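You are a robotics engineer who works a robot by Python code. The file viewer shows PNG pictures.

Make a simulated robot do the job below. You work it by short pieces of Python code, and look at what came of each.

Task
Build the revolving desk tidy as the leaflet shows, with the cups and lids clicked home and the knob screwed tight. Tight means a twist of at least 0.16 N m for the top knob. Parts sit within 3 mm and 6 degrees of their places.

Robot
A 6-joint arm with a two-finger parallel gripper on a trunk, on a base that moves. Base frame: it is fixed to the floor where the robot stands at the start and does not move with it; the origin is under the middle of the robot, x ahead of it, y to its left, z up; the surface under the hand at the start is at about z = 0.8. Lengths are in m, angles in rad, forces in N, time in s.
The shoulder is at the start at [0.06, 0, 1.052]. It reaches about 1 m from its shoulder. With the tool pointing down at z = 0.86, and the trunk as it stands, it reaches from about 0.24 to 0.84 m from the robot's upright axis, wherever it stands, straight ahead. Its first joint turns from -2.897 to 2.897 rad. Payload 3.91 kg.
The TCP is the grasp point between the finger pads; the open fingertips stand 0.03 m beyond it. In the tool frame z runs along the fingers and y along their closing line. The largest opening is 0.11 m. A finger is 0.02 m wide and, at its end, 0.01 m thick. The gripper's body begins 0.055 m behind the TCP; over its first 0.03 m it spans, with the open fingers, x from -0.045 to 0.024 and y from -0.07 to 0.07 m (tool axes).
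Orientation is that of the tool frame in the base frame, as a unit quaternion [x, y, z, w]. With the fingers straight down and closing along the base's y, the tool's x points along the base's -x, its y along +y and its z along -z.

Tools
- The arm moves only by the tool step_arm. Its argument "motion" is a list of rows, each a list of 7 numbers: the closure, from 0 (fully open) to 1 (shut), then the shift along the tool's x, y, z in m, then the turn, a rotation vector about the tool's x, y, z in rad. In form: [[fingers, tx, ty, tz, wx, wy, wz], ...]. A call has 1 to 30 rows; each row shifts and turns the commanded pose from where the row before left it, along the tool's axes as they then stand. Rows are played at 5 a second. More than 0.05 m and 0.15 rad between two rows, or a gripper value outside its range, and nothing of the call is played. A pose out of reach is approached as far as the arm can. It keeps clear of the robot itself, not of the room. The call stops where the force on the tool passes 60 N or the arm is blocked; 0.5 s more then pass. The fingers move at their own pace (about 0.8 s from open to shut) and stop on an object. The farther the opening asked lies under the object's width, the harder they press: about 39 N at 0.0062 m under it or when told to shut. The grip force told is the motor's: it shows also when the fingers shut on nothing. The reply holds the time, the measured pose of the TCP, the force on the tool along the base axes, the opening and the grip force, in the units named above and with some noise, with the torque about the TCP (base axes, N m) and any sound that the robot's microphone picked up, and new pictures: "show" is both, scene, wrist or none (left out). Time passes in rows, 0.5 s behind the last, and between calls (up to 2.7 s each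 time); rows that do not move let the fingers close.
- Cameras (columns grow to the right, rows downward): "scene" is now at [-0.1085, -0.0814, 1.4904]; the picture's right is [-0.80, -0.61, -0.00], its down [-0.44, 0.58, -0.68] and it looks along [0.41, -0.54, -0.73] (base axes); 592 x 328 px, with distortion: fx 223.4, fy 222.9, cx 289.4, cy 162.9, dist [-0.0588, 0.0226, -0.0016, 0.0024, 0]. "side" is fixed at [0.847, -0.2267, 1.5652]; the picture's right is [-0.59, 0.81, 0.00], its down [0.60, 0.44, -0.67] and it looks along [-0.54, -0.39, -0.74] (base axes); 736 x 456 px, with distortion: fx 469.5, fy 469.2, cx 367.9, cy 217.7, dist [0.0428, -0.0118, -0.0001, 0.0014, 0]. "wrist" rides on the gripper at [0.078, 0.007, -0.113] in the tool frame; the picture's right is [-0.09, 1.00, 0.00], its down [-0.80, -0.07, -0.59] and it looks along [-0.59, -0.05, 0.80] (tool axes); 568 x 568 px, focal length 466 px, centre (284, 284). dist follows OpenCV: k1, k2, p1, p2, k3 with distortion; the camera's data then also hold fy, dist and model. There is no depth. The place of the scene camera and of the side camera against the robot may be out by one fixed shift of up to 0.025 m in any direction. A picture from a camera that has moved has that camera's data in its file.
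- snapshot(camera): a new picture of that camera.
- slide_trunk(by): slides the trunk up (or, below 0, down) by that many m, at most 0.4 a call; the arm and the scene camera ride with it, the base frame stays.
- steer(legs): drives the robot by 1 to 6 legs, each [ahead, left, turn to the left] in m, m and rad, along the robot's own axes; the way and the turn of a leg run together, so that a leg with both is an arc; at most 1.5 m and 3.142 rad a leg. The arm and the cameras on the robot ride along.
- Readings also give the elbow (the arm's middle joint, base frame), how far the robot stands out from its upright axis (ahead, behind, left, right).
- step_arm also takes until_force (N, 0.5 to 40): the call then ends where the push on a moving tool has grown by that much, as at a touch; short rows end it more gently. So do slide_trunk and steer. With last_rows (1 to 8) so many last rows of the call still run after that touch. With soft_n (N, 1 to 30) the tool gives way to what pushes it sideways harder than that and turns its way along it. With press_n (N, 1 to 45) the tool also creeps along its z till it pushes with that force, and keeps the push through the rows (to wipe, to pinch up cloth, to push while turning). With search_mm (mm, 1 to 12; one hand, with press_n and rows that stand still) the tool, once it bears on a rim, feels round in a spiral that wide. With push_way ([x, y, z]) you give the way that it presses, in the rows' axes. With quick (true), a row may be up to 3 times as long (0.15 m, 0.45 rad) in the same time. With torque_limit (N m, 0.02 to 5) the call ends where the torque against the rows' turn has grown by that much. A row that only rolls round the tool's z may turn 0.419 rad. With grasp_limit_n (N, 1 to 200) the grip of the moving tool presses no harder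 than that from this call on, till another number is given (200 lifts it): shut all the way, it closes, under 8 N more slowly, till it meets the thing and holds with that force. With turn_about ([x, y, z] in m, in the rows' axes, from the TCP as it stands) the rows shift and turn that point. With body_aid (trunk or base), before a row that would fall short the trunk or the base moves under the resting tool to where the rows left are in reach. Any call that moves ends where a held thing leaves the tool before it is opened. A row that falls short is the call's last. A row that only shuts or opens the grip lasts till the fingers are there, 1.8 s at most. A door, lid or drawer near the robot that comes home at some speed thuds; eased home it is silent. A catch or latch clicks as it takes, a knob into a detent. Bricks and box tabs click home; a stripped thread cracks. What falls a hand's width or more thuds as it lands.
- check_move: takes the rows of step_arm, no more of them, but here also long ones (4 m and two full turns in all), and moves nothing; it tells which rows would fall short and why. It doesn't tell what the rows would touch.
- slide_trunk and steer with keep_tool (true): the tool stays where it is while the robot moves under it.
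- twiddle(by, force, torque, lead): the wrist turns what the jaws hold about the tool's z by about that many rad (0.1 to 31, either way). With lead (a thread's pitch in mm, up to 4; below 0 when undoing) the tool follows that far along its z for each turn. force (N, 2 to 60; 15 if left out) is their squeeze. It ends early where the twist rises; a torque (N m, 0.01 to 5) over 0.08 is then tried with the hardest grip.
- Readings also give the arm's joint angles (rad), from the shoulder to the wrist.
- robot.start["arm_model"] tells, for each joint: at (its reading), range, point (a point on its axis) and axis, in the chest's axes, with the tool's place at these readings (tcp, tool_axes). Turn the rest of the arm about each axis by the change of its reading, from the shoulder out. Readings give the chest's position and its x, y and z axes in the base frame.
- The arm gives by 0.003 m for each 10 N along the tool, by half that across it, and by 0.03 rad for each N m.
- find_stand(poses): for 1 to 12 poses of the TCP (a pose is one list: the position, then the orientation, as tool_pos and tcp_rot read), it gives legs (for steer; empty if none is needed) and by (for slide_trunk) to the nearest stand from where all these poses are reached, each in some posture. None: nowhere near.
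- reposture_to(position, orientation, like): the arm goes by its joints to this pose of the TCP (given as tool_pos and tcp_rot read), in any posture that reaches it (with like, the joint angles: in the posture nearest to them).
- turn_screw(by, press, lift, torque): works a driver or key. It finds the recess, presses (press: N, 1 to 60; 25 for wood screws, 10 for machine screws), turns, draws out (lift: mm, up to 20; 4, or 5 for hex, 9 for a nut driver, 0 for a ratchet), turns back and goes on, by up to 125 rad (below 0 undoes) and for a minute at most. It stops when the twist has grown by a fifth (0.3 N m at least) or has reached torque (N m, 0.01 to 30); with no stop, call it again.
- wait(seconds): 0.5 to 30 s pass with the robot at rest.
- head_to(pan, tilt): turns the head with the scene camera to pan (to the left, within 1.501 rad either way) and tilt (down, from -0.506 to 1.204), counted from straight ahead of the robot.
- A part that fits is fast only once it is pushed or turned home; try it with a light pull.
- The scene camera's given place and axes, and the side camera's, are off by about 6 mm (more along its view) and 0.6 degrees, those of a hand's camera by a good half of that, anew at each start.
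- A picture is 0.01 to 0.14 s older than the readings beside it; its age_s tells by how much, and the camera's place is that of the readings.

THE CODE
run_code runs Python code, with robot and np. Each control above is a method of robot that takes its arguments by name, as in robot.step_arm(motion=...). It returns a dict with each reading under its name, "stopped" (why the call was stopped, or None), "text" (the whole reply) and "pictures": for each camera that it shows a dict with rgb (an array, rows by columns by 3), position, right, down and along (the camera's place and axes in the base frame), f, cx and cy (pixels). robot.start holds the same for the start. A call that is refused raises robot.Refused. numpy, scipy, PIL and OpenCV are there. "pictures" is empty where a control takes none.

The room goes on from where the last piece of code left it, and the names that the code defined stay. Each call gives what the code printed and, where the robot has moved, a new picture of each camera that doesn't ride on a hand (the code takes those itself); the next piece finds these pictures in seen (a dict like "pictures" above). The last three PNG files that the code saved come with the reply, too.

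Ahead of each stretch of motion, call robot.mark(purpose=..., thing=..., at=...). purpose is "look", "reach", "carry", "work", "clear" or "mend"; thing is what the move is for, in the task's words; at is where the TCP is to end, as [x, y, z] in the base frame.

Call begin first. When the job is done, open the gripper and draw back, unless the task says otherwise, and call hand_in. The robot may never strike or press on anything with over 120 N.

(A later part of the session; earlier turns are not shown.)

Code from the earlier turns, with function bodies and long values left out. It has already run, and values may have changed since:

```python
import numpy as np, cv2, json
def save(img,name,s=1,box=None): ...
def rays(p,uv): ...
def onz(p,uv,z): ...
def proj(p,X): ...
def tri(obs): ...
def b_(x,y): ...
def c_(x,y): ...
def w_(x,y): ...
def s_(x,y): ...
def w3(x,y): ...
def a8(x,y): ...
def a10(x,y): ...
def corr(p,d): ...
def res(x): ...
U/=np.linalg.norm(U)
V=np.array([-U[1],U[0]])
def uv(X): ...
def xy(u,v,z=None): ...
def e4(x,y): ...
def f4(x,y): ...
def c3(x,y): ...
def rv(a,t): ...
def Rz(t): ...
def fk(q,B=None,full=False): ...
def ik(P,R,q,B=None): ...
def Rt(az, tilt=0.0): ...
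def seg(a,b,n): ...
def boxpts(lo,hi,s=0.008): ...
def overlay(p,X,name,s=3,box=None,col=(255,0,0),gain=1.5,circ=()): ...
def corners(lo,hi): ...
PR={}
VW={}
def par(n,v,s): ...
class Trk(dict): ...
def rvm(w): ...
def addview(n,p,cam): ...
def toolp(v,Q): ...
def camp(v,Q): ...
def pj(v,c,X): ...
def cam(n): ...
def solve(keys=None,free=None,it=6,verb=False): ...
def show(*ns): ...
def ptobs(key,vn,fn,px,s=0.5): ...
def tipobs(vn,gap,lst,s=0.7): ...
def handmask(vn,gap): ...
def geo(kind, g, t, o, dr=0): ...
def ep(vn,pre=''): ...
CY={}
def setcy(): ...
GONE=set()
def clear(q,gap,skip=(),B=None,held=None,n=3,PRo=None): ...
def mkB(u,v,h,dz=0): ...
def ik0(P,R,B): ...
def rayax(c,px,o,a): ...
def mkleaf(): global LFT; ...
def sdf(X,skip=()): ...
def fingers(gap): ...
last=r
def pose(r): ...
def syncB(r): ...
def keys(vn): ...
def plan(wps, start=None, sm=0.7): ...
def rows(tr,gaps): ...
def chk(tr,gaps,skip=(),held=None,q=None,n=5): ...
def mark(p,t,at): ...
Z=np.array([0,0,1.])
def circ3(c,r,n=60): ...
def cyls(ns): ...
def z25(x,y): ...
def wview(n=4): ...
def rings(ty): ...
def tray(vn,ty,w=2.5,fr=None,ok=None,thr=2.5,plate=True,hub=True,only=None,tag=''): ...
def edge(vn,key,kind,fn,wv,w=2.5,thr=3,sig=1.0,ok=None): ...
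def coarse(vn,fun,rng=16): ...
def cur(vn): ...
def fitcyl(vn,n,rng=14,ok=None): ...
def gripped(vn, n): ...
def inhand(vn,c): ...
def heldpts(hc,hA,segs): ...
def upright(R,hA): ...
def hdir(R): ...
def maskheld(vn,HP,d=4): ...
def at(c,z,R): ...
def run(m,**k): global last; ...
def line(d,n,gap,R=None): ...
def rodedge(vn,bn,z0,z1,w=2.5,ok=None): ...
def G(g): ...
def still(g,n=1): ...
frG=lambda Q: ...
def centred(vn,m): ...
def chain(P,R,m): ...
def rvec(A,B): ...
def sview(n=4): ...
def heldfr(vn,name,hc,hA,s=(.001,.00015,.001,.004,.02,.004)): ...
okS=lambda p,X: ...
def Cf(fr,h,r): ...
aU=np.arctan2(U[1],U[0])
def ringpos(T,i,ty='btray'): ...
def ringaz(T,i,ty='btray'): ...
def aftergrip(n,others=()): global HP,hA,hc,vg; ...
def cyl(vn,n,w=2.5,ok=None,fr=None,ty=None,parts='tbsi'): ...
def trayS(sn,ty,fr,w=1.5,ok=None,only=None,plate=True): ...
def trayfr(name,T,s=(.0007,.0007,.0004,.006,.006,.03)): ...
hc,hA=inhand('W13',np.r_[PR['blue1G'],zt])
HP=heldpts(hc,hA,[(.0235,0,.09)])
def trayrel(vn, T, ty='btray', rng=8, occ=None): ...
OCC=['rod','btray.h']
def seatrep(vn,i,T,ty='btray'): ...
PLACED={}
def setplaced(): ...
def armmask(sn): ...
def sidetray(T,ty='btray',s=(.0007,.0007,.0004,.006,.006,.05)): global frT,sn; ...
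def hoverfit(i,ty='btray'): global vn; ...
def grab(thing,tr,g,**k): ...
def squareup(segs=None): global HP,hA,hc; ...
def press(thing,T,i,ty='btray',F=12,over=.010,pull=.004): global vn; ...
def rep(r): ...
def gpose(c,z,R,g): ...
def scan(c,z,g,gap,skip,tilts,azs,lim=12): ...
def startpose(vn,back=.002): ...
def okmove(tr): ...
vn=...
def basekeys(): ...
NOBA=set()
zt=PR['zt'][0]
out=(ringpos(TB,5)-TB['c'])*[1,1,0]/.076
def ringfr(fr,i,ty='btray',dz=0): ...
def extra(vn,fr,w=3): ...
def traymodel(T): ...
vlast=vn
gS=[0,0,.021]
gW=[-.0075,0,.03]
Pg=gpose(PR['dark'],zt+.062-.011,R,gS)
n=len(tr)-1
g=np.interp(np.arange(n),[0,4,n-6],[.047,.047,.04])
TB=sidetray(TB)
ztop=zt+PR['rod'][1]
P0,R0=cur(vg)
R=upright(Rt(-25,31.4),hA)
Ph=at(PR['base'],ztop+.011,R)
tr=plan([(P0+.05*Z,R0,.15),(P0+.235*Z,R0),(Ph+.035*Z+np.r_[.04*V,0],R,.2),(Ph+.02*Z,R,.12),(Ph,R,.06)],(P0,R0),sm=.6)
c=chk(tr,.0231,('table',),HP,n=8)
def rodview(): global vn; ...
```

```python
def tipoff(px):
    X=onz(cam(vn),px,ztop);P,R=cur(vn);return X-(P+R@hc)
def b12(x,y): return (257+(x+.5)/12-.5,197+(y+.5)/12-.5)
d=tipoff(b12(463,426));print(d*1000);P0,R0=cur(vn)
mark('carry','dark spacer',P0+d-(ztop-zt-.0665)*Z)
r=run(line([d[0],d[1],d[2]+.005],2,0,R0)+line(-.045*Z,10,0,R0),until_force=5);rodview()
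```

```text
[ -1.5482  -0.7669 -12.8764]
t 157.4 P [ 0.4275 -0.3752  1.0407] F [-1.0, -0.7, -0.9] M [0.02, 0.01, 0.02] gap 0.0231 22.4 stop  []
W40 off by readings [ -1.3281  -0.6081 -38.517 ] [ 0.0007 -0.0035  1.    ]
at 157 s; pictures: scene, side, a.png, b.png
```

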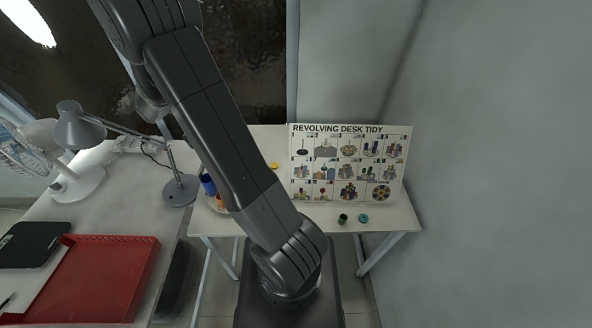

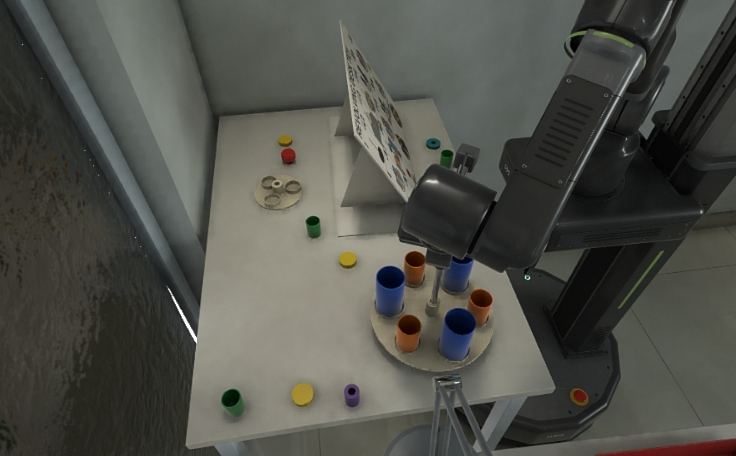

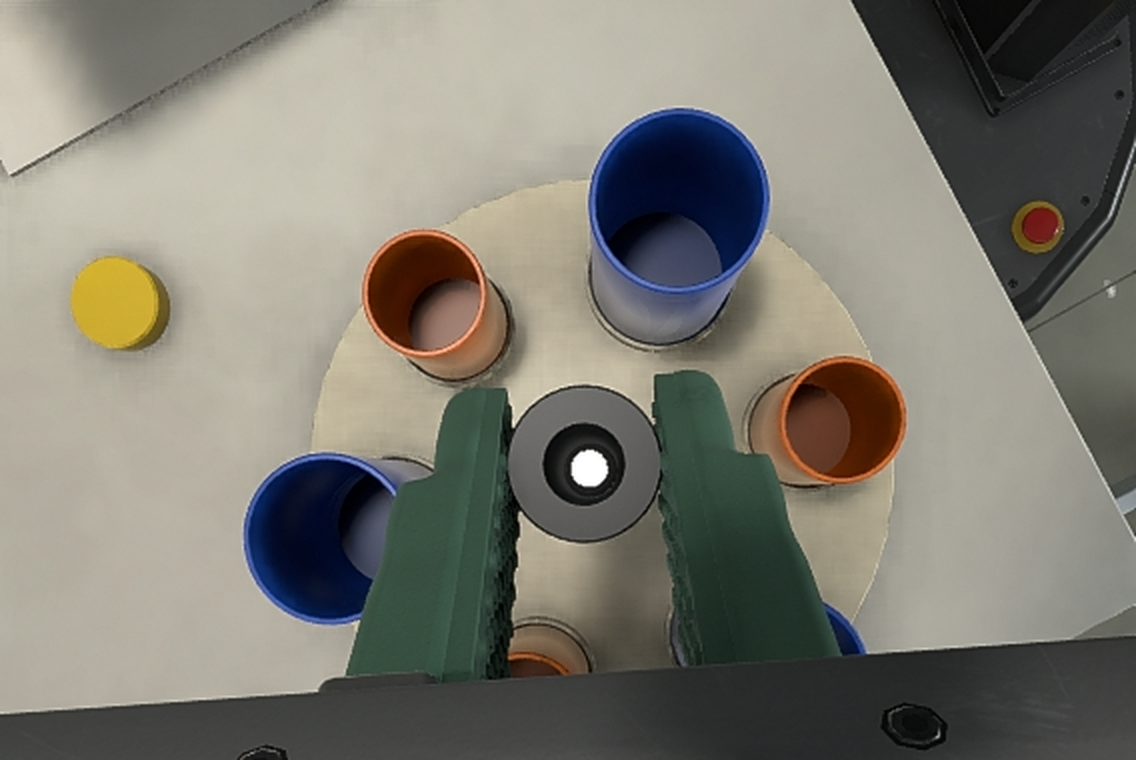

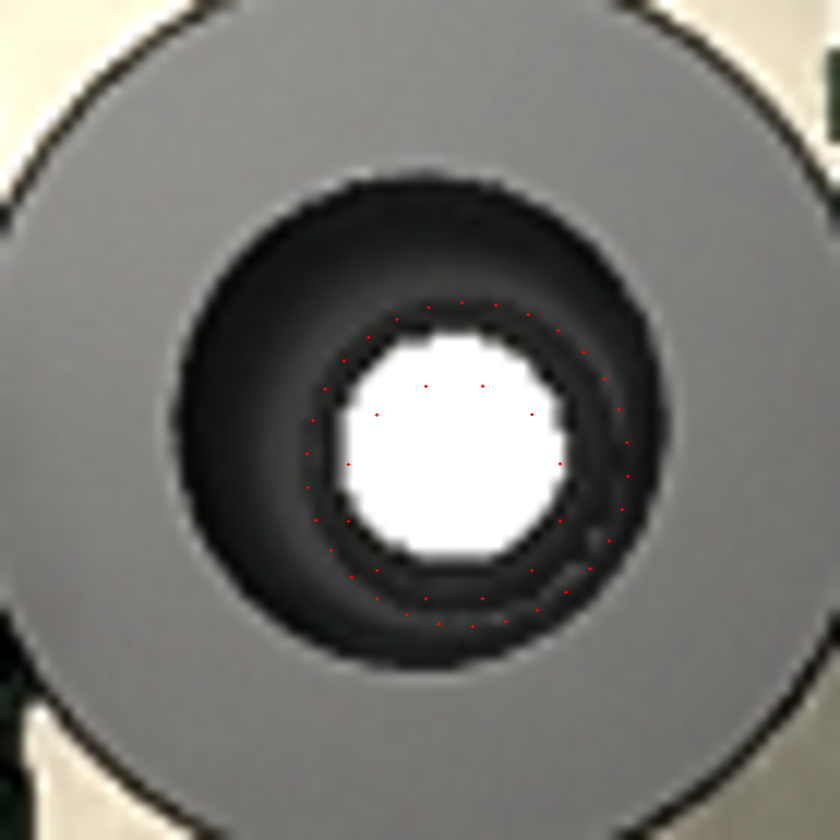

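```python
def slidedown(thing,seat,gap,F=4):
    global vn
    P0,R0=cur(vn);h=(P0+R0@hc)[2]-zt;mark('carry',thing,P0-(h-seat)*Z)
    if h-seat>.03:
        tr=plan([(P0-(h-seat-.010)*Z,R0,.08)],(P0,R0),sm=.4);chk(tr,gap,('rod',),HP);r=run(rows(tr,0));assert np.linalg.norm(r['ft_force'])<6 and not r['stopped']
        r=run(line(-.019*Z,7,0,R0),until_force=F)
    else: r=run(line(-(h-seat+.009)*Z,int((h-seat+.009)/.003),0,R0),until_force=F)
    vn=wview();NOBA.add(vn);P,R=cur(vn);print(vn,(P+R@hc-np.r_[PR['base'],zt])*1000)
    save(np.clip(VW[vn]['p']['rgb']*1.3,0,255),'a.png',2,(0,0,568,380))
slidedown('dark spacer',.0665,.0231)
```

```text
rows 9 ikerr 0.0000 maxdq 0.03 minq6 1.21 q [-0.83  0.88  1.58 -0.18  1.21 -0.22] [(10, 'held-btray.h', 8), (12, 'body-rod', 7), (26, 'fing-blue3', 8), (29, 'fing-blue2', 8), (31, 'fing-blue1', 7)]
t 159.7 P [ 0.4285 -0.3748  0.9411] F [0.3, 1.3, 0.1] M [0.0, -0.02, 0.0] gap 0.0231 22.5 stop  []
t 161.1 P [ 0.4277 -0.3744  0.9347] F [0.7, 0.1, -0.2] M [0.01, -0.01, 0.03] gap 0.0231 21.9 stop stopped in row 5: the force on the tool changed by as much as was asked []
W41 [-0.0872  0.1707 68.9552]
at 161 s; pictures: scene, side, a.png
```

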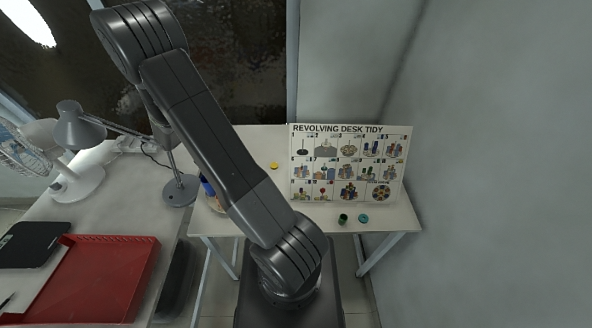

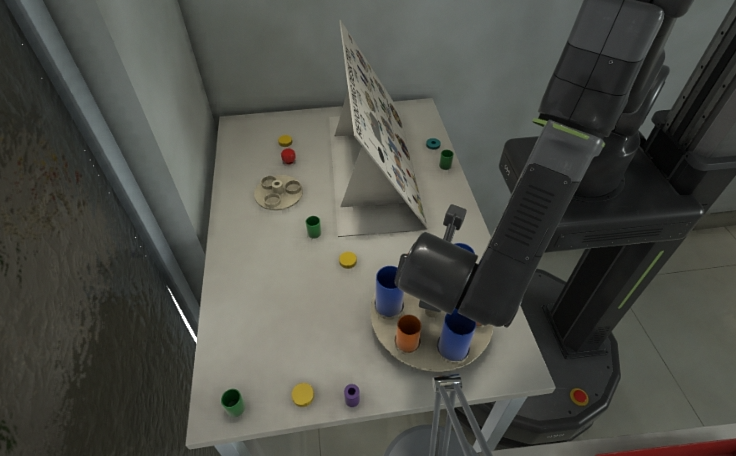

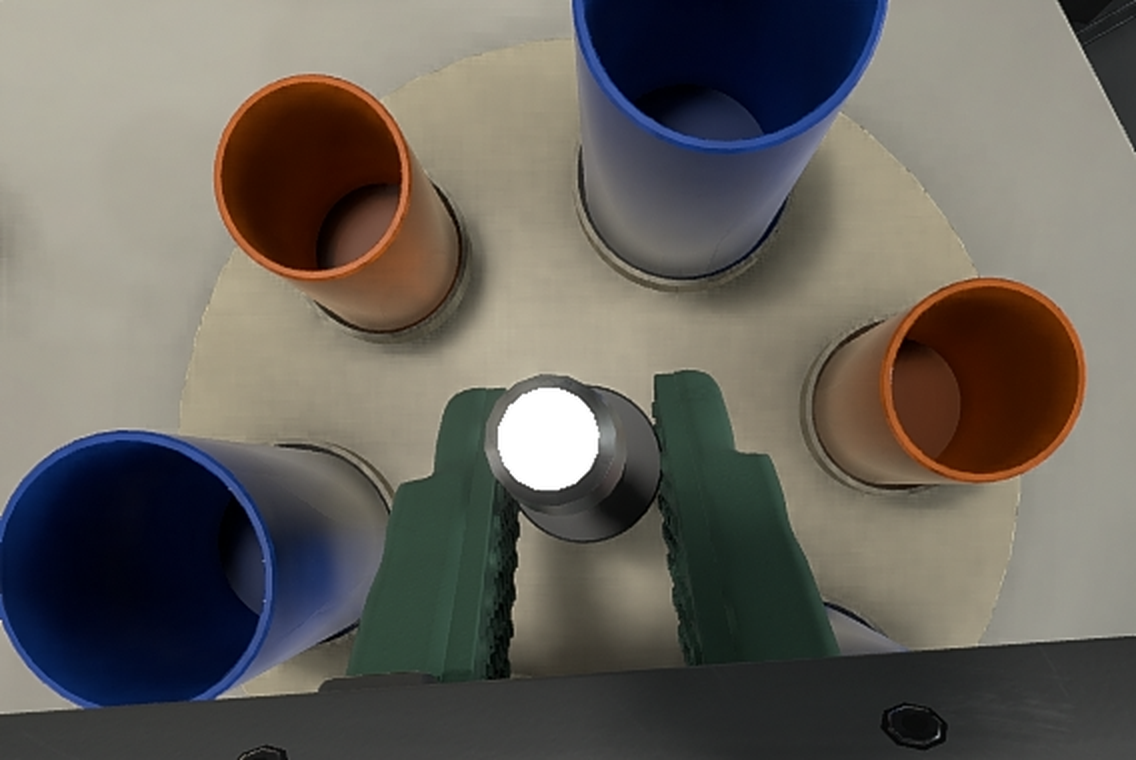

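```python
CY['dark']=(PR['base'].copy(),.012,zt+.0665,zt+.129);OCC.append('dark');vlast=vn
P0,R0=startpose(vlast,0);R=Rt(-35,31);Pg=gpose(PR['teal'],zt+.003,R,gW);Ph=Pg+.035*Z
tr=plan([(P0+.03*Z,R0,.12),(P0+.15*Z,R0,.2),(xy(.42,.09,1.08),R),(Ph+.09*Z,R),(Ph,R,.15)],(P0,R0),sm=.6);n=len(tr)-1
g=np.interp(np.arange(n),[0,4,n-6],[.038,.038,.05]);c=chk(tr,g,n=8);ok=okmove(tr)
chk([tr[-1],(Pg,R)],.05,q=chk.q)
print(robot.check_move(motion=rows(tr+[(Pg,R)],0))['text'])
```

```text
rows 23 ikerr 0.0000 maxdq 0.17 minq6 0.54 q [ 0.55  0.94  2.2  -1.53  0.54 -0.  ] [(6, 'fing-dark', 0), (13, 'body-rod', 0), (13, 'fing-rod', 0), (18, 'fing-blue3', 0), (23, 'fing-blue2', 0), (29, 'fing-teal', 22), (31, 'fing-blue1', 0), (33, 'fing-or2', 0)]
every row is in reach
rows 1 ikerr 0.0000 maxdq 0.16 minq6 0.55 q [ 0.58  1.05  2.17 -1.7   0.55  0.15] [(2, 'fing-table', 0), (7, 'fing-teal', 0), (17, 'body-leaflet', 0), (19, 'fing-gr2', 0), (25, 'fing-leaflet', 0)]
every row is in reach
at 161 s; pictures: scene, side
```

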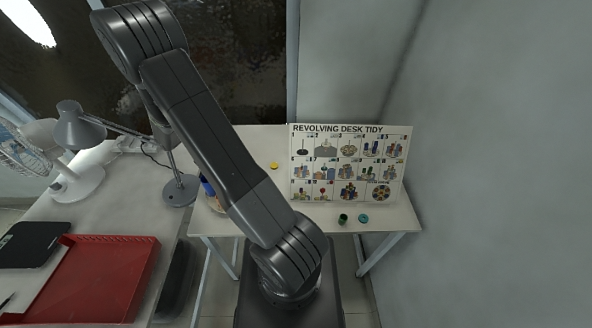

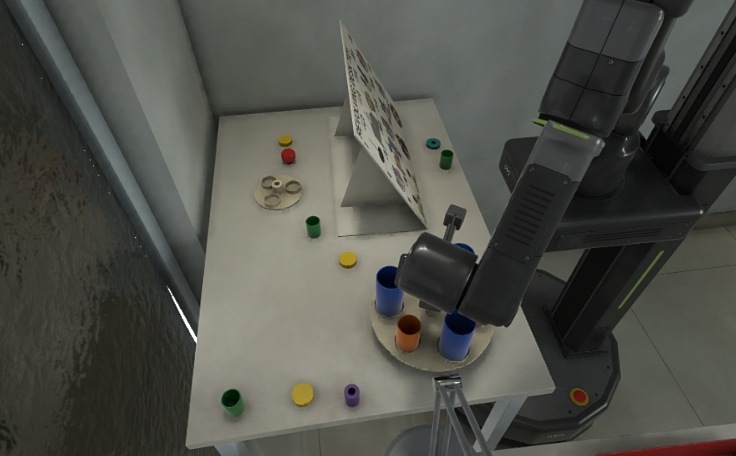

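```python
mark('clear','dark spacer',P0);run(still(.038))
mark('reach','teal washer',Pg);run(rows(tr,g))
def prepick(ns):
    global vn
    vn=wview();print(vn,[fitcyl(vn,k,12) for k in ns]);solve(keys(vn),['v'+vn]);[cyl(vn,k,2) for k in ns];solve(keys(vn),['v'+vn],verb=True);show('v'+vn)
    overlay(VW[vn]['p'],ep(vn),'b.png',2,(0,0,568,380),gain=1.4)
prepick(['teal','gr2']);print(cur(vn)[0]-Ph,rvec(cur(vn)[1],R))
```

```text
t 161.6 P [ 0.4273 -0.3746  0.9332] F [0.1, 0.1, -0.5] M [0.01, -0.01, 0.0] gap 0.0382 0.0 stop  ['mean force: [0.65, -0.07, 0.19]']
t 167.3 P [-0.0073 -0.6276  0.8634] F [-0.3, -0.4, 0.9] M [-0.02, 0.0, -0.04] gap 0.0509 0.2 stop  []
W42 [array([ 0. , -2.5]), None]
rms 0.27220082305626114 104
vW42 [ 1.01  0.01 -0.3   0.01 -0.25  0.01] +- [0.09 0.09 0.4  0.99 0.99 1.  ]
[ 0.0004 -0.0001 -0.0015] [ 0.0054 -0.0016  0.0005]
at 167 s; pictures: scene, side, b.png
```

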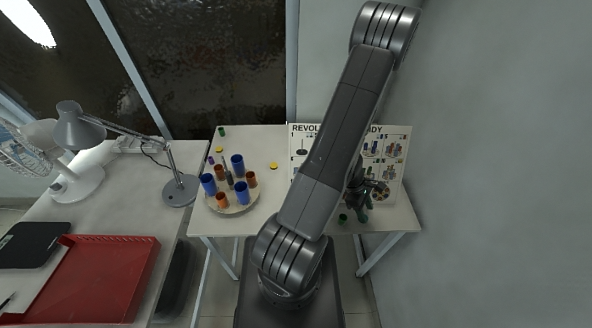

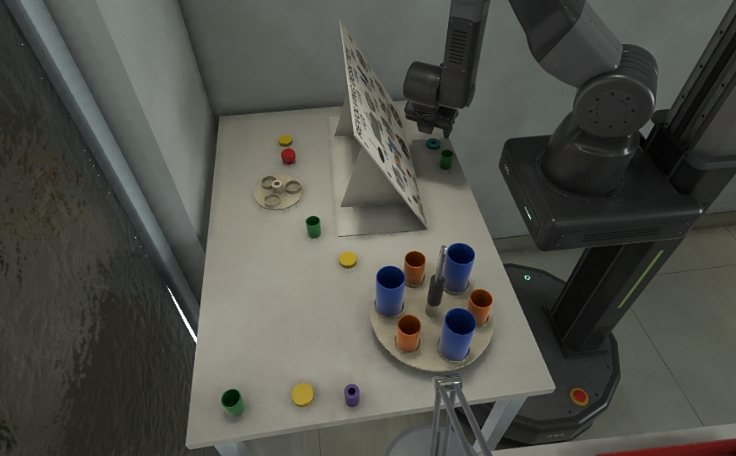

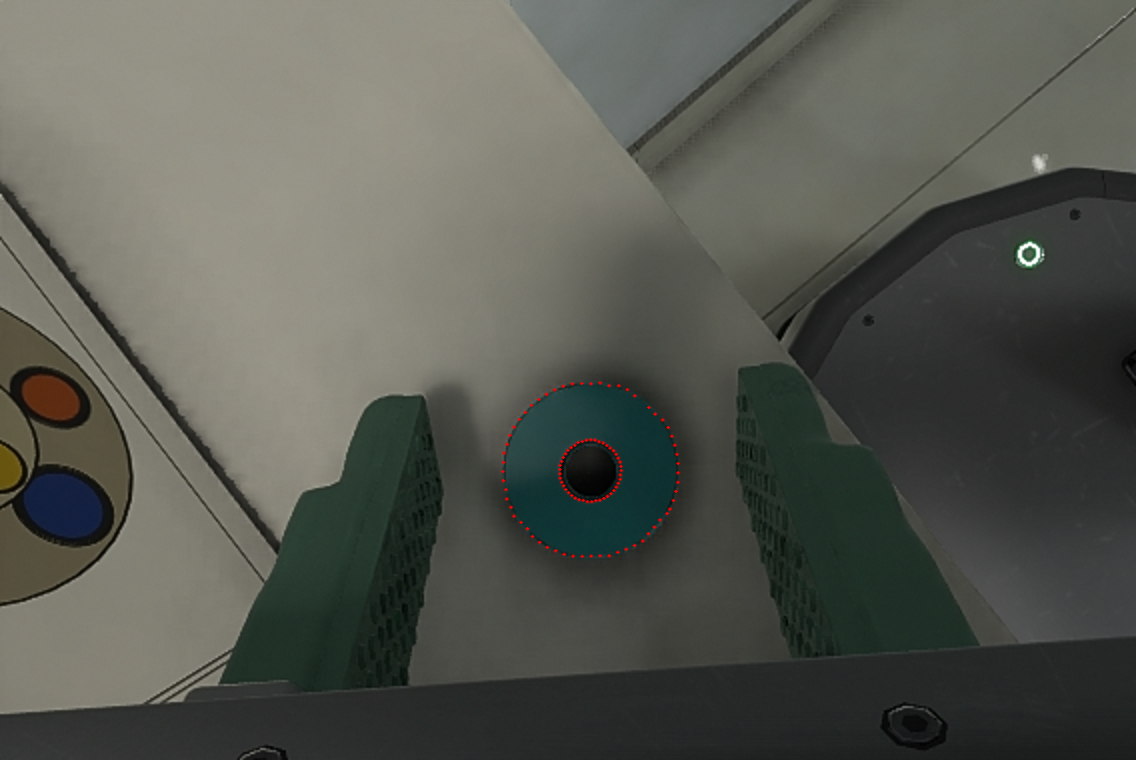

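```python
P0,R0=cur(vn);R=R0;Pg=gpose(PR['teal'],zt+.0032,R,gW)
tr=plan([(Pg,R,.06)],(P0,R0),sm=.4);grab('teal washer',tr,np.ones(len(tr)-1)*.05,grasp_limit_n=20);aftergrip('teal');squareup()
if .033<last['finger_gap']<.037:
    P0,R0=cur(vg);R=upright(Rt(-30,31),hA);Ph=at(PR['base'],ztop+.011,R)
    tr=plan([(P0+.04*Z,R0,.12),(P0+.13*Z,R0),(xy(.42,.08,1.08),R0),(Ph+.04*Z,R),(Ph,R,.08)],(P0,R0),sm=.6);c=chk(tr,.035,('table',),HP,n=8)
    if c>8 and okmove(tr):
        mark('carry','teal washer',Ph);r=run(rows(tr,0));rodview()
```

```text
t 170.2 P [-0.0074 -0.6263  0.8327] F [0.2, -0.1, 0.8] M [0.02, 0.05, -0.01] gap 0.0343 18.7 stop  ['mean force: [-0.24, 0.09, 0.26]']
W43 shift [-0.5 -5.5]
rms 0.299650874316368 85
moved [-2.158   2.0435]
hc [-10.4715  -0.0524  34.0065] [ 0.5134  0.0013 -0.8581]
rows 22 ikerr 0.0000 maxdq 0.22 minq6 0.54 q [-0.82  0.68  1.51 -0.13  1.48 -0.21] [(19, 'held-rod', 21), (21, 'fing-rod', 21), (22, 'body-leaflet', 0), (25, 'fing-gr2', 0), (31, 'body-gr2', 0), (35, 'fing-leaflet', 0), (46, 'held-leaflet', 0), (48, 'held-gr2', 0)]
every row is in reach
t 175.7 P [ 0.4296 -0.3801  1.0543] F [0.1, 0.9, 0.0] M [-0.01, 0.0, -0.01] gap 0.034 18.6 stop  []
W44 off by readings [ 0.9934 -2.4411  8.8475] [-0.0002  0.003   1.    ]
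at 176 s; pictures: scene, side, a.png, b.png
```

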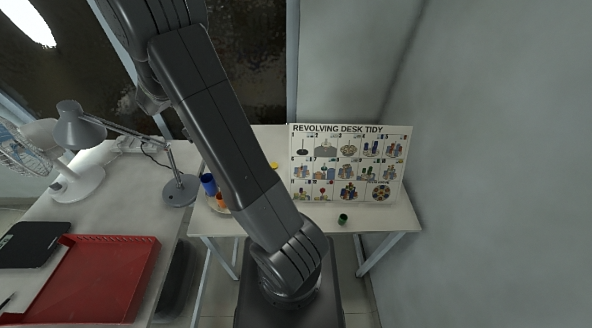

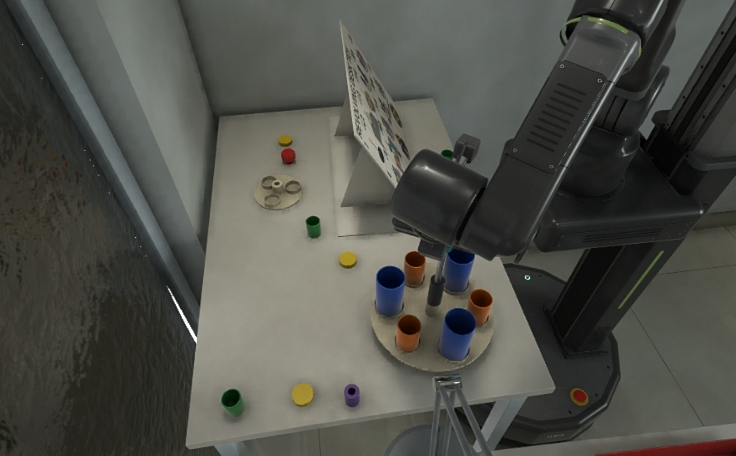

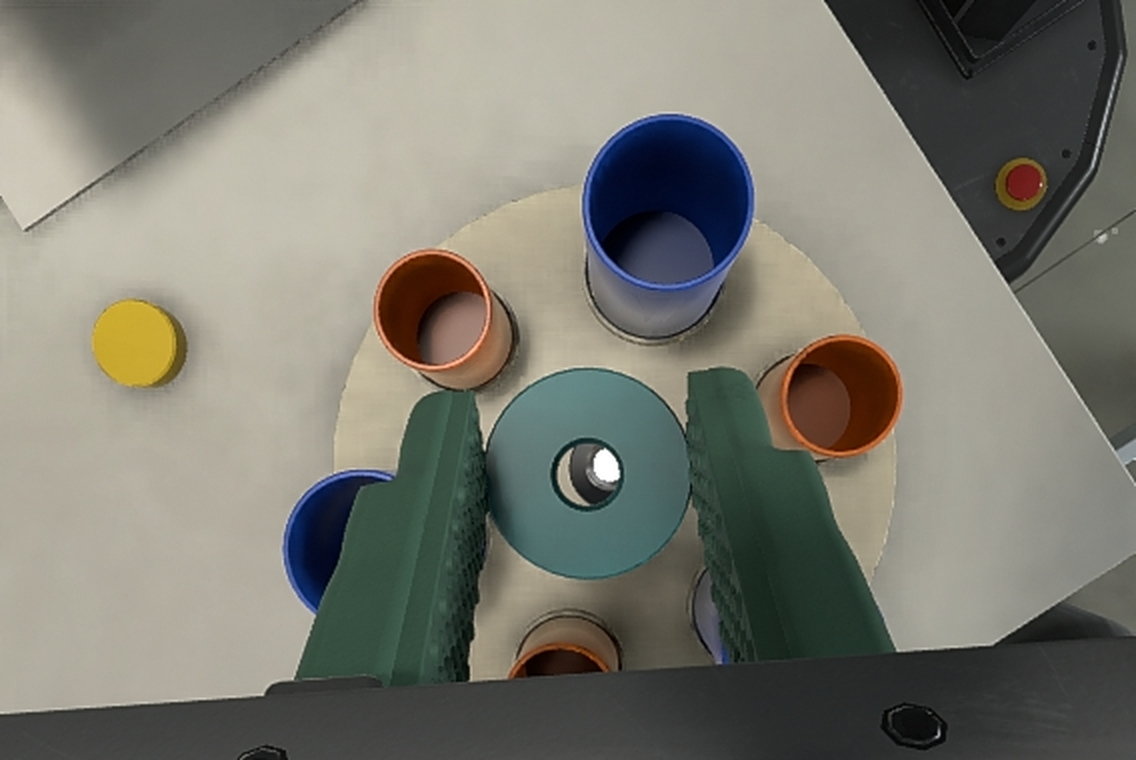

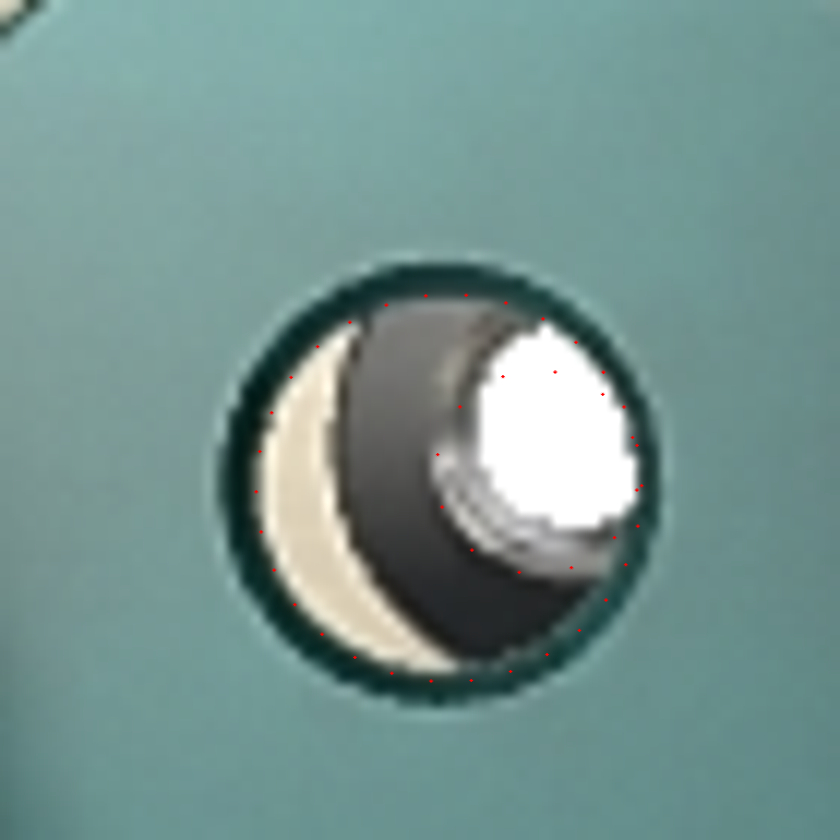

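```python
d=tipoff(b12(588,418));print(d*1000);P0,R0=cur(vn)
mark('carry','teal washer',P0+d-(ztop-zt-.129)*Z)
r=run(line([d[0],d[1],d[2]+.006],2,0,R0)+line(-.028*Z,7,0,R0),until_force=4);rodview()
```

```text
[-2.939   3.7344 -8.8475]
t 177.8 P [ 0.4271 -0.3746  1.0236] F [0.2, -1.7, 1.1] M [0.0, -0.02, 0.0] gap 0.034 18.5 stop  []
W45 off by readings [ -0.4487  -0.8216 -23.2421] [0.0006 0.0046 1.    ]
at 178 s; pictures: scene, side, a.png, b.png
```

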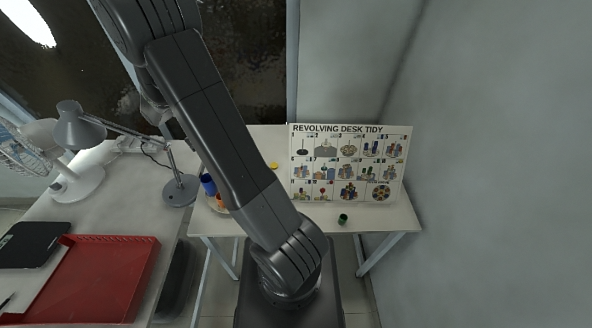

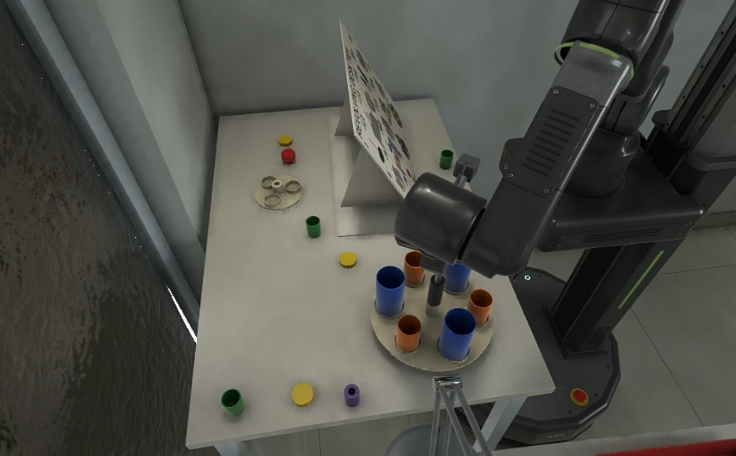

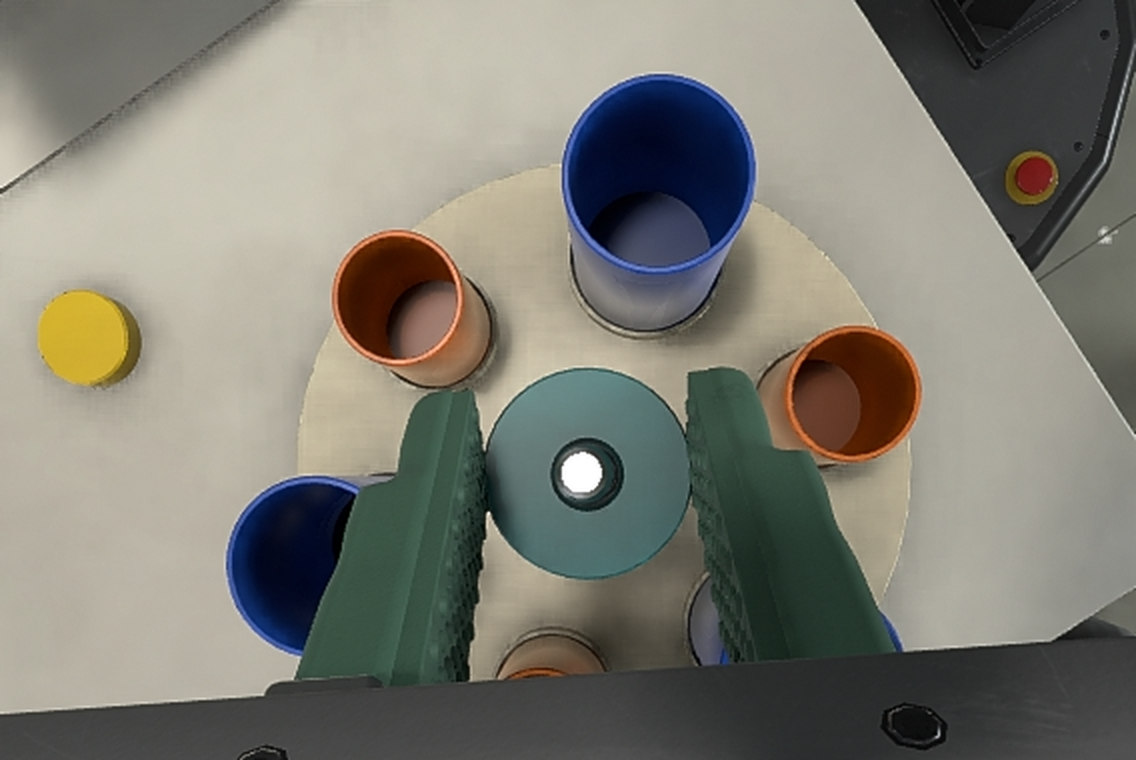

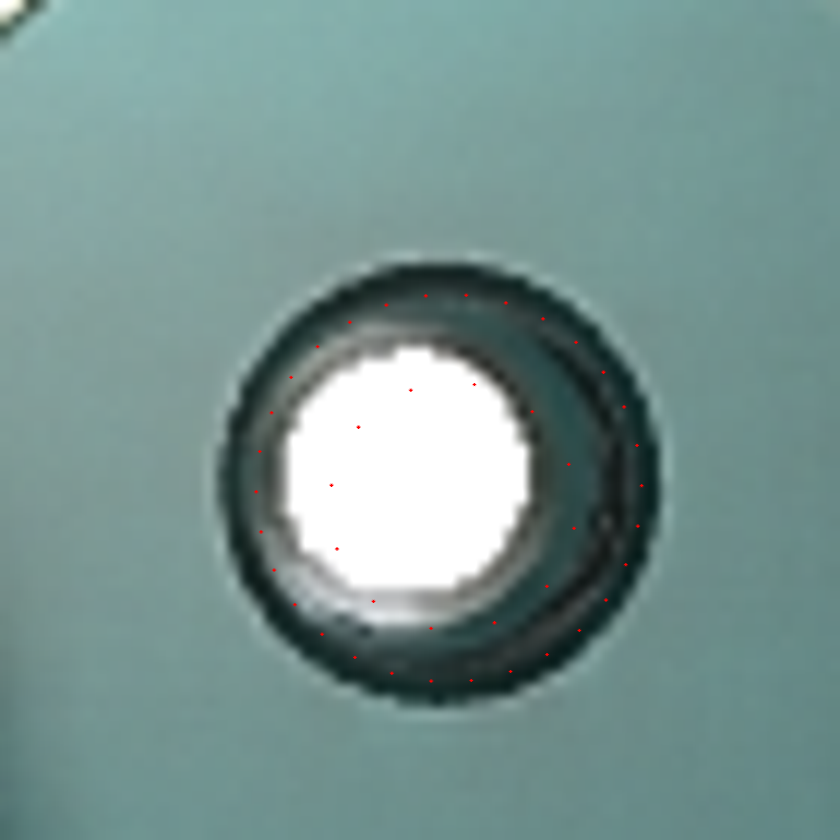

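```python
slidedown('teal washer',.129,.034)
# rod and big tray from the views down the rod
par('base5',PR['base'],.003);frB=trayfr('TB5',TB,(.002,.002,.001,.008,.008,.05));ks=[]
tips={'W39':b12(463,426),'W40':b12(453,445),'W41':(548.5/2-.5,439/2-.5),'W44':b12(588,418),'W45':b12(406,468)}
for v_ in('W39','W40','W44','W45'):
    VW[v_]['occ']={};fitcyl(v_,'lid1',8);ptobs('rodtop',v_,lambda Q:np.r_[Q['base5'],Q['zt'][0]+Q['rod'][1]],tips[v_],.5)
    for n_ in('blue1','or1','or2'): coarse(v_,lambda:cyl(v_,n_,1.5,fr=ringfr(frB,PLACED[n_][1]),parts='i'),8)
    ks+=keys(v_)
solve(ks,['vW39','vW40','vW44','vW45','base5','TB5'],verb=True);show('vW39','vW40','vW44','vW45','base5','base','TB5')
TB=dict(zip('cA',frB(PR)));print(TB['c'],[round(ringaz(TB,i),1) for i in(0,2,4)])
overlay(VW['W45']['p'],ep('W45'),'b.png',2,(0,0,568,380),gain=1.2)
```

```text
rows 6 ikerr 0.0000 maxdq 0.03 minq6 1.28 q [-0.81  0.82  1.57 -0.14  1.28 -0.18] [(11, 'held-dark', 5), (14, 'fing-dark', 5), (24, 'body-rod', 5), (33, 'fing-blue3', 5), (38, 'held-blue1', 5)]
t 179.3 P [ 0.428  -0.3759  0.9725] F [0.6, -1.3, -0.2] M [-0.04, 0.01, -0.02] gap 0.034 18.8 stop  []
t 181.1 P [ 0.4262 -0.3752  0.9595] F [0.4, -1.7, -0.6] M [-0.01, 0.02, 0.03] gap 0.034 18.2 stop stopped in row 6: the force on the tool changed by as much as was asked []
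W46 [ -1.1203   1.4126 127.3381]
rms 0.22275225833362933 1365
vW39 [ 0.21  0.51 -0.27  0.44 -0.55  0.44] +- [0.21 0.23 0.32 0.74 0.83 0.75]
vW40 [ 0.63  0.52 -0.83  0.91 -0.47  0.31] +- [0.18 0.2  0.28 0.7  0.81 0.69]
vW44 [ 1.2  -0.75 -0.76  0.59 -1.01  0.25] +- [0.19 0.21 0.29 0.73 0.82 0.72]
vW45 [ 0.11  1.55  0.45  0.48 -0.31  0.47] +- [0.17 0.19 0.27 0.69 0.81 0.69]
base5 [ 419.4  -378.88] +- [0.17 0.19]
base [ 420.03 -379.1 ] +- [0.19 0.22]
TB5 [ -1.38  -0.92   1.24   7.7    5.94 -11.71] +- [0.21 0.17 0.26 1.43 2.28 0.82]
[ 0.4195 -0.3789  0.8269] [np.float64(-166.5), np.float64(-46.5), np.float64(73.5)]
at 181 s; pictures: scene, side, a.png, b.png
```

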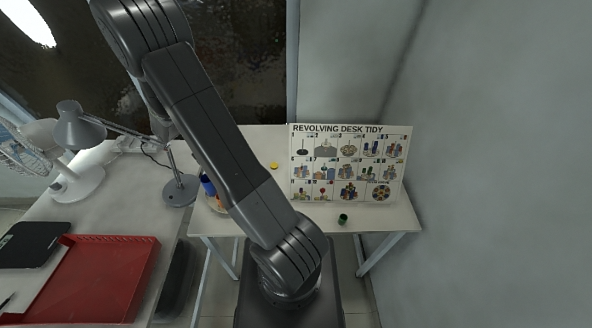

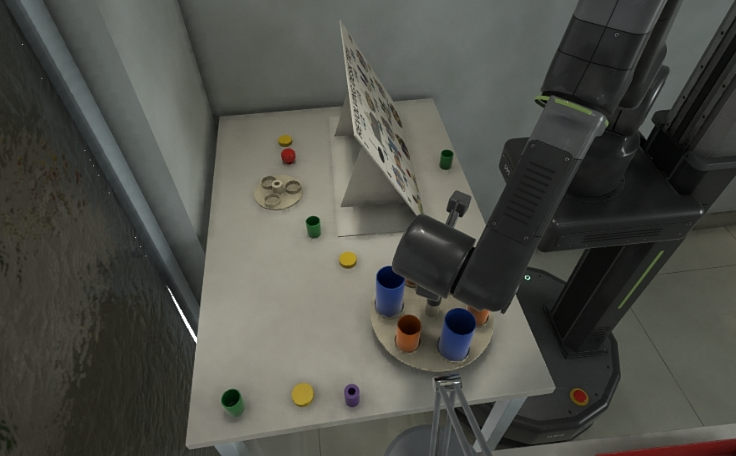

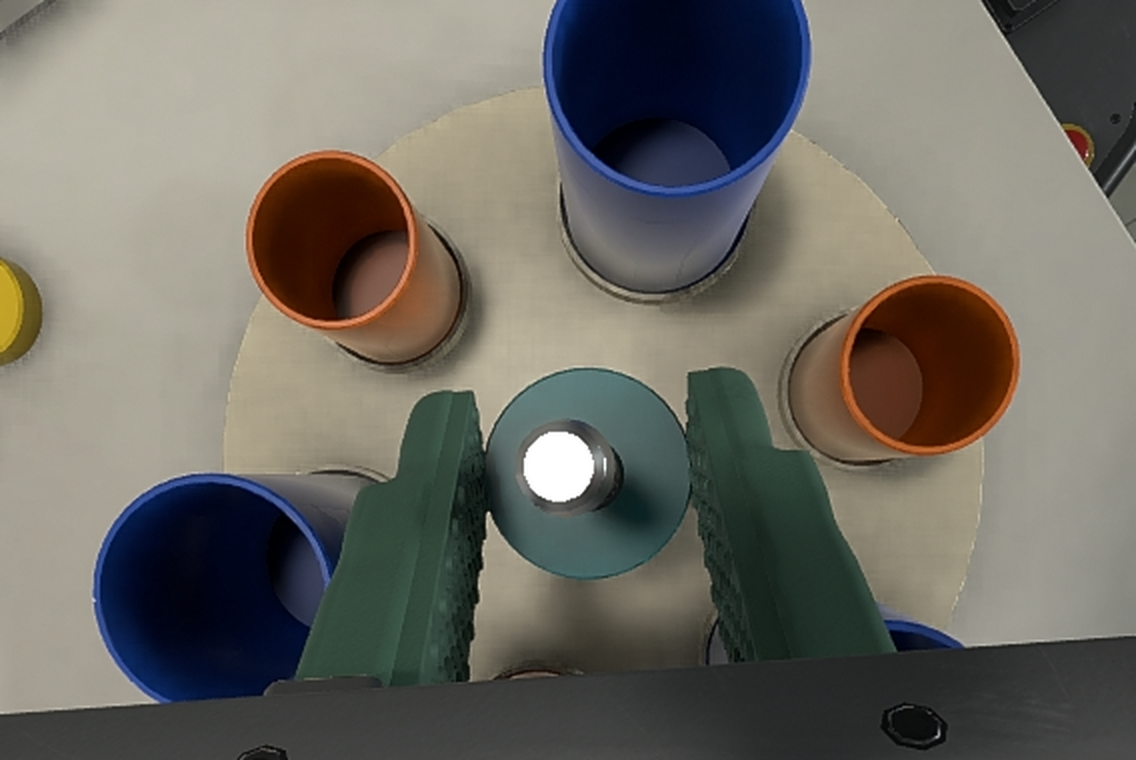

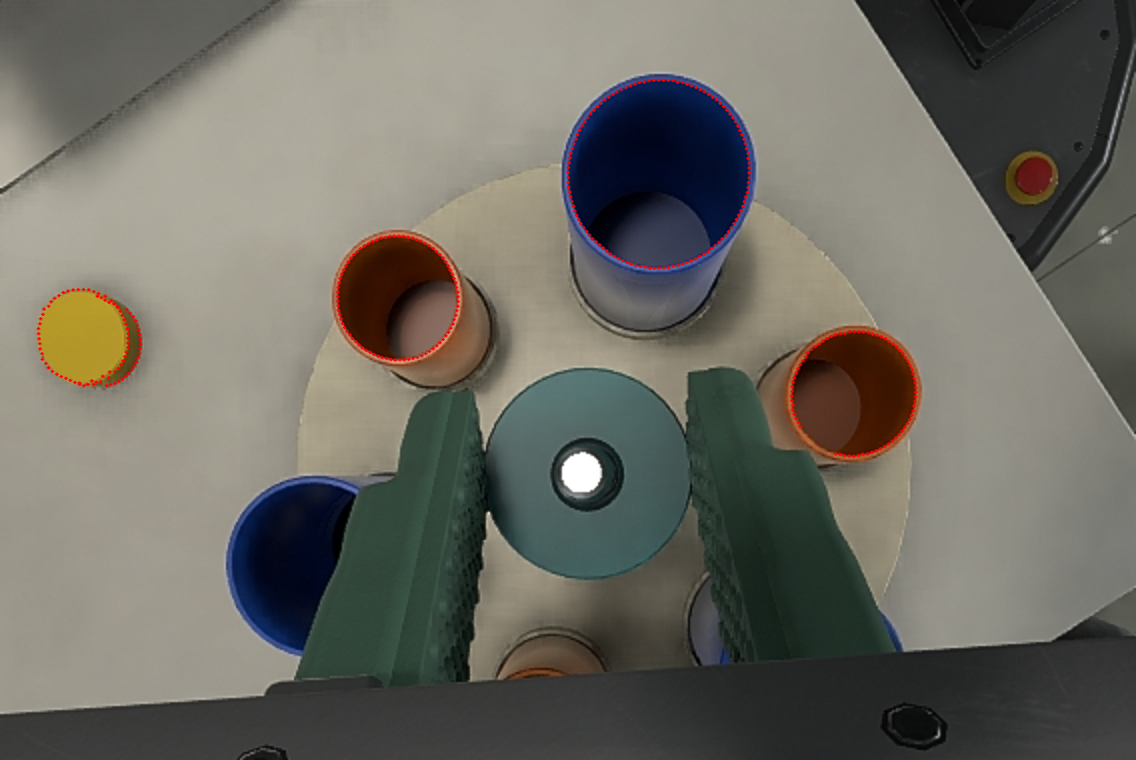

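```python
RODXY=PR['base5'].copy()
CY['teal']=(RODXY,.018,zt+.128,zt+.137);OCC.append('teal');setplaced();vlast=vn
gH=[-.005,0,.03]
P0,R0=startpose(vlast,0);R=Rt(-45,31);Pg=gpose(PR['stray'],zt+.020,R,gH);Ph=Pg+.04*Z
tr=plan([(P0+.03*Z,R0,.12),(P0+.14*Z,R0,.2),(xy(.27,.38,1.10),Rt(-40,31)),(Ph+.14*Z-np.r_[.02*U,0],R),(Ph+.04*Z,R),(Ph,R,.12)],(P0,R0),sm=.6);n=len(tr)-1
g=np.interp(np.arange(n),[0,4,n-6],[.05,.05,.04]);c=chk(tr,g,n=8);ok=okmove(tr);c2=chk([tr[-1],(Pg,R)],.04,q=chk.q,n=8)
if c>4 and ok:
    mark('clear','teal washer',P0);run(still(.05))
    mark('reach','small tray',Pg);run(rows(tr,g));vn=wview()
    print(coarse(vn,lambda:tray(vn,'stray',2.5),12));solve(keys(vn),['v'+vn,'stray','astray']);tray(vn,'stray',2.5)
    solve(basekeys(),verb=True);show('mW','zt','v'+vn,'stray','dstray','rgreen');zt=PR['zt'][0]
    overlay(VW[vn]['p'],ep(vn),'a.png',2,(0,0,568,380),gain=1.4)
```

```text
rows 23 ikerr 0.0000 maxdq 0.10 minq6 1.27 q [ 0.01  1.28  0.86 -0.39  1.41 -0.67] [(5, 'fing-teal', 0), (11, 'fing-dark', 0), (16, 'body-rod', 0), (18, 'fing-rod', 0), (23, 'fing-blue3', 0), (30, 'fing-stray.h', 22), (33, 'fing-blue2', 0), (38, 'fing-blue1', 0)]
every row is in reach
rows 1 ikerr 0.0000 maxdq 0.07 minq6 1.36 q [ 0.01  1.35  0.84 -0.39  1.36 -0.65] [(6, 'fing-stray', 0), (8, 'fing-stray.h', 0), (17, 'fing-table', 0), (31, 'arm-leaflet', 0), (56, 'arm-window', 0), (68, 'fing-knob', 0), (70, 'body-stray', 0), (71, 'body-stray.h', 0)]
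t 181.7 P [ 0.4276 -0.3753  0.9599] F [-0.6, 0.0, 0.1] M [0.01, 0.03, 0.02] gap 0.0501 0.1 stop  ['mean force: [-0.76, -0.46, 0.25]']
t 187.2 P [ 0.3505 -0.8289  0.8835] F [-0.5, -0.2, -0.6] M [0.05, 0.0, 0.03] gap 0.0412 0.0 stop  []
[ 1.5 -3. ]
rms 0.22859786713905902 13968
mW [-2.57 -3.6   1.15 -2.98  1.07  3.39] +- [0.25 0.08 0.41 0.51 0.54 0.59]
zt [799.41] +- [0.34]
vW47 [ 0.65 -0.62 -0.25  0.   -0.36 -0.2 ] +- [0.37 0.39 0.39 0.94 0.96 0.97]
stray [ 339.71 -828.26] +- [0.39 0.4 ]
dstray [54.79  3.68 34.02 14.57 11.67 28.65  6.24] +- [0.2  0.65 0.11 0.63 0.11 0.91 0.11]
rgreen [16.73 18.13] +- [0.11 0.11]
at 187 s; pictures: scene, side, a.png
```

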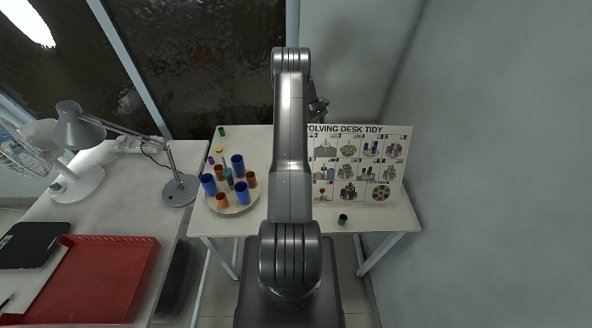

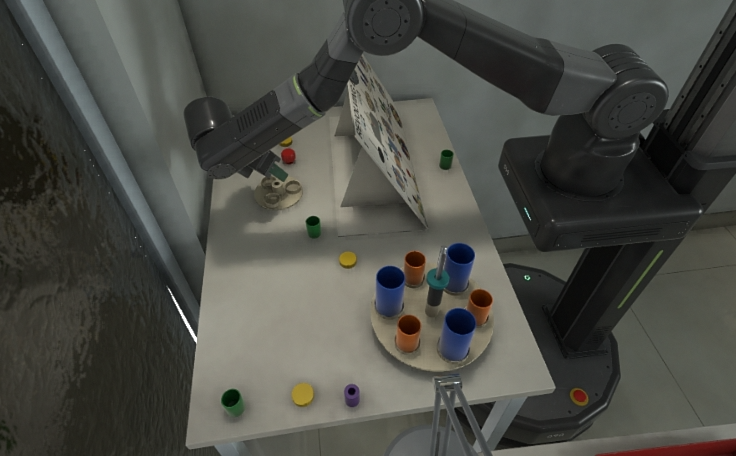

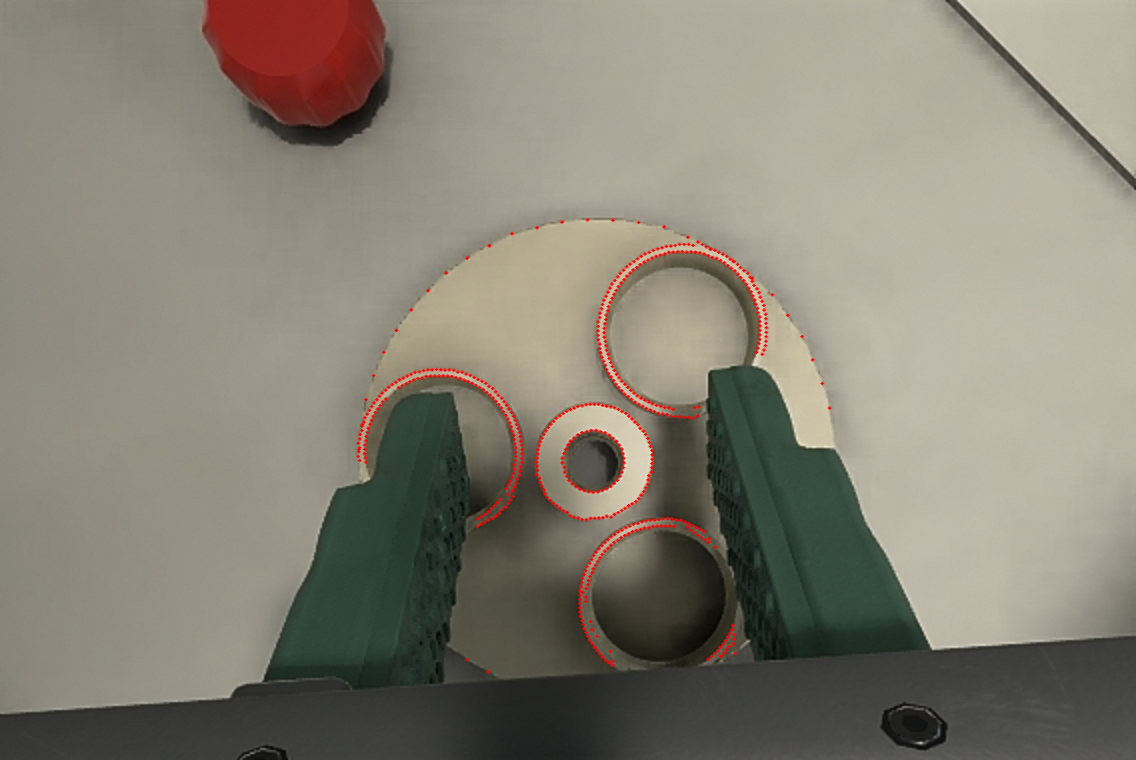

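```python
P0,R0=cur(vn);R=R0;Pg=gpose(PR['stray'],zt+.0196,R,gH)
tr=plan([(Pg,R,.06)],(P0,R0),sm=.4);grab('small tray',tr,np.ones(len(tr)-1)*.04,grasp_limit_n=25)
vn=wview();vg=vn;par('strayG',PR['stray'],.003);par('astrayG',PR['astray'],.03)
frG2=lambda Q:(np.r_[Q['strayG'],Q['zt'][0]],Rz(Q['astrayG'][0]));centred(vn,'strayG')
print(coarse(vn,lambda:tray(vn,'stray',2.5,frG2),12));solve(keys(vn),['v'+vn,'strayG','astrayG']);tray(vn,'stray',2,frG2);solve(keys(vn),['v'+vn,'strayG','astrayG'],verb=True)
print((PR['strayG']-PR['stray'])*1000,cur(vn)[0]-Pg)
hc,hA=inhand(vn,np.r_[PR['strayG'],zt]);hA=hA@Rz(PR['astrayG'][0]);HP=heldpts(hc,hA,[(.055,0,.015)]);print(hc,hA[:,2]);squareup()
GONE.add('stray');CY.pop('stray');CY.pop('stray.h')
overlay(VW[vn]['p'],ep(vn),'a.png',2,(0,0,568,380),gain=1.4)
```

```text
t 190.2 P [ 0.3506 -0.8273  0.8457] F [-0.2, -0.3, 0.4] M [-0.04, 0.0, 0.0] gap 0.0218 23.4 stop  ['mean force: [-0.05, 0.03, 0.35]']
[ 3. 12.]
rms 0.4256804266811922 114
[3.8303 0.8248] [ 0.0006  0.0013 -0.0015]
[-0.0172 -0.0007  0.0438] [ 0.5167  0.009  -0.8561]
at 190 s; pictures: scene, side, a.png
```

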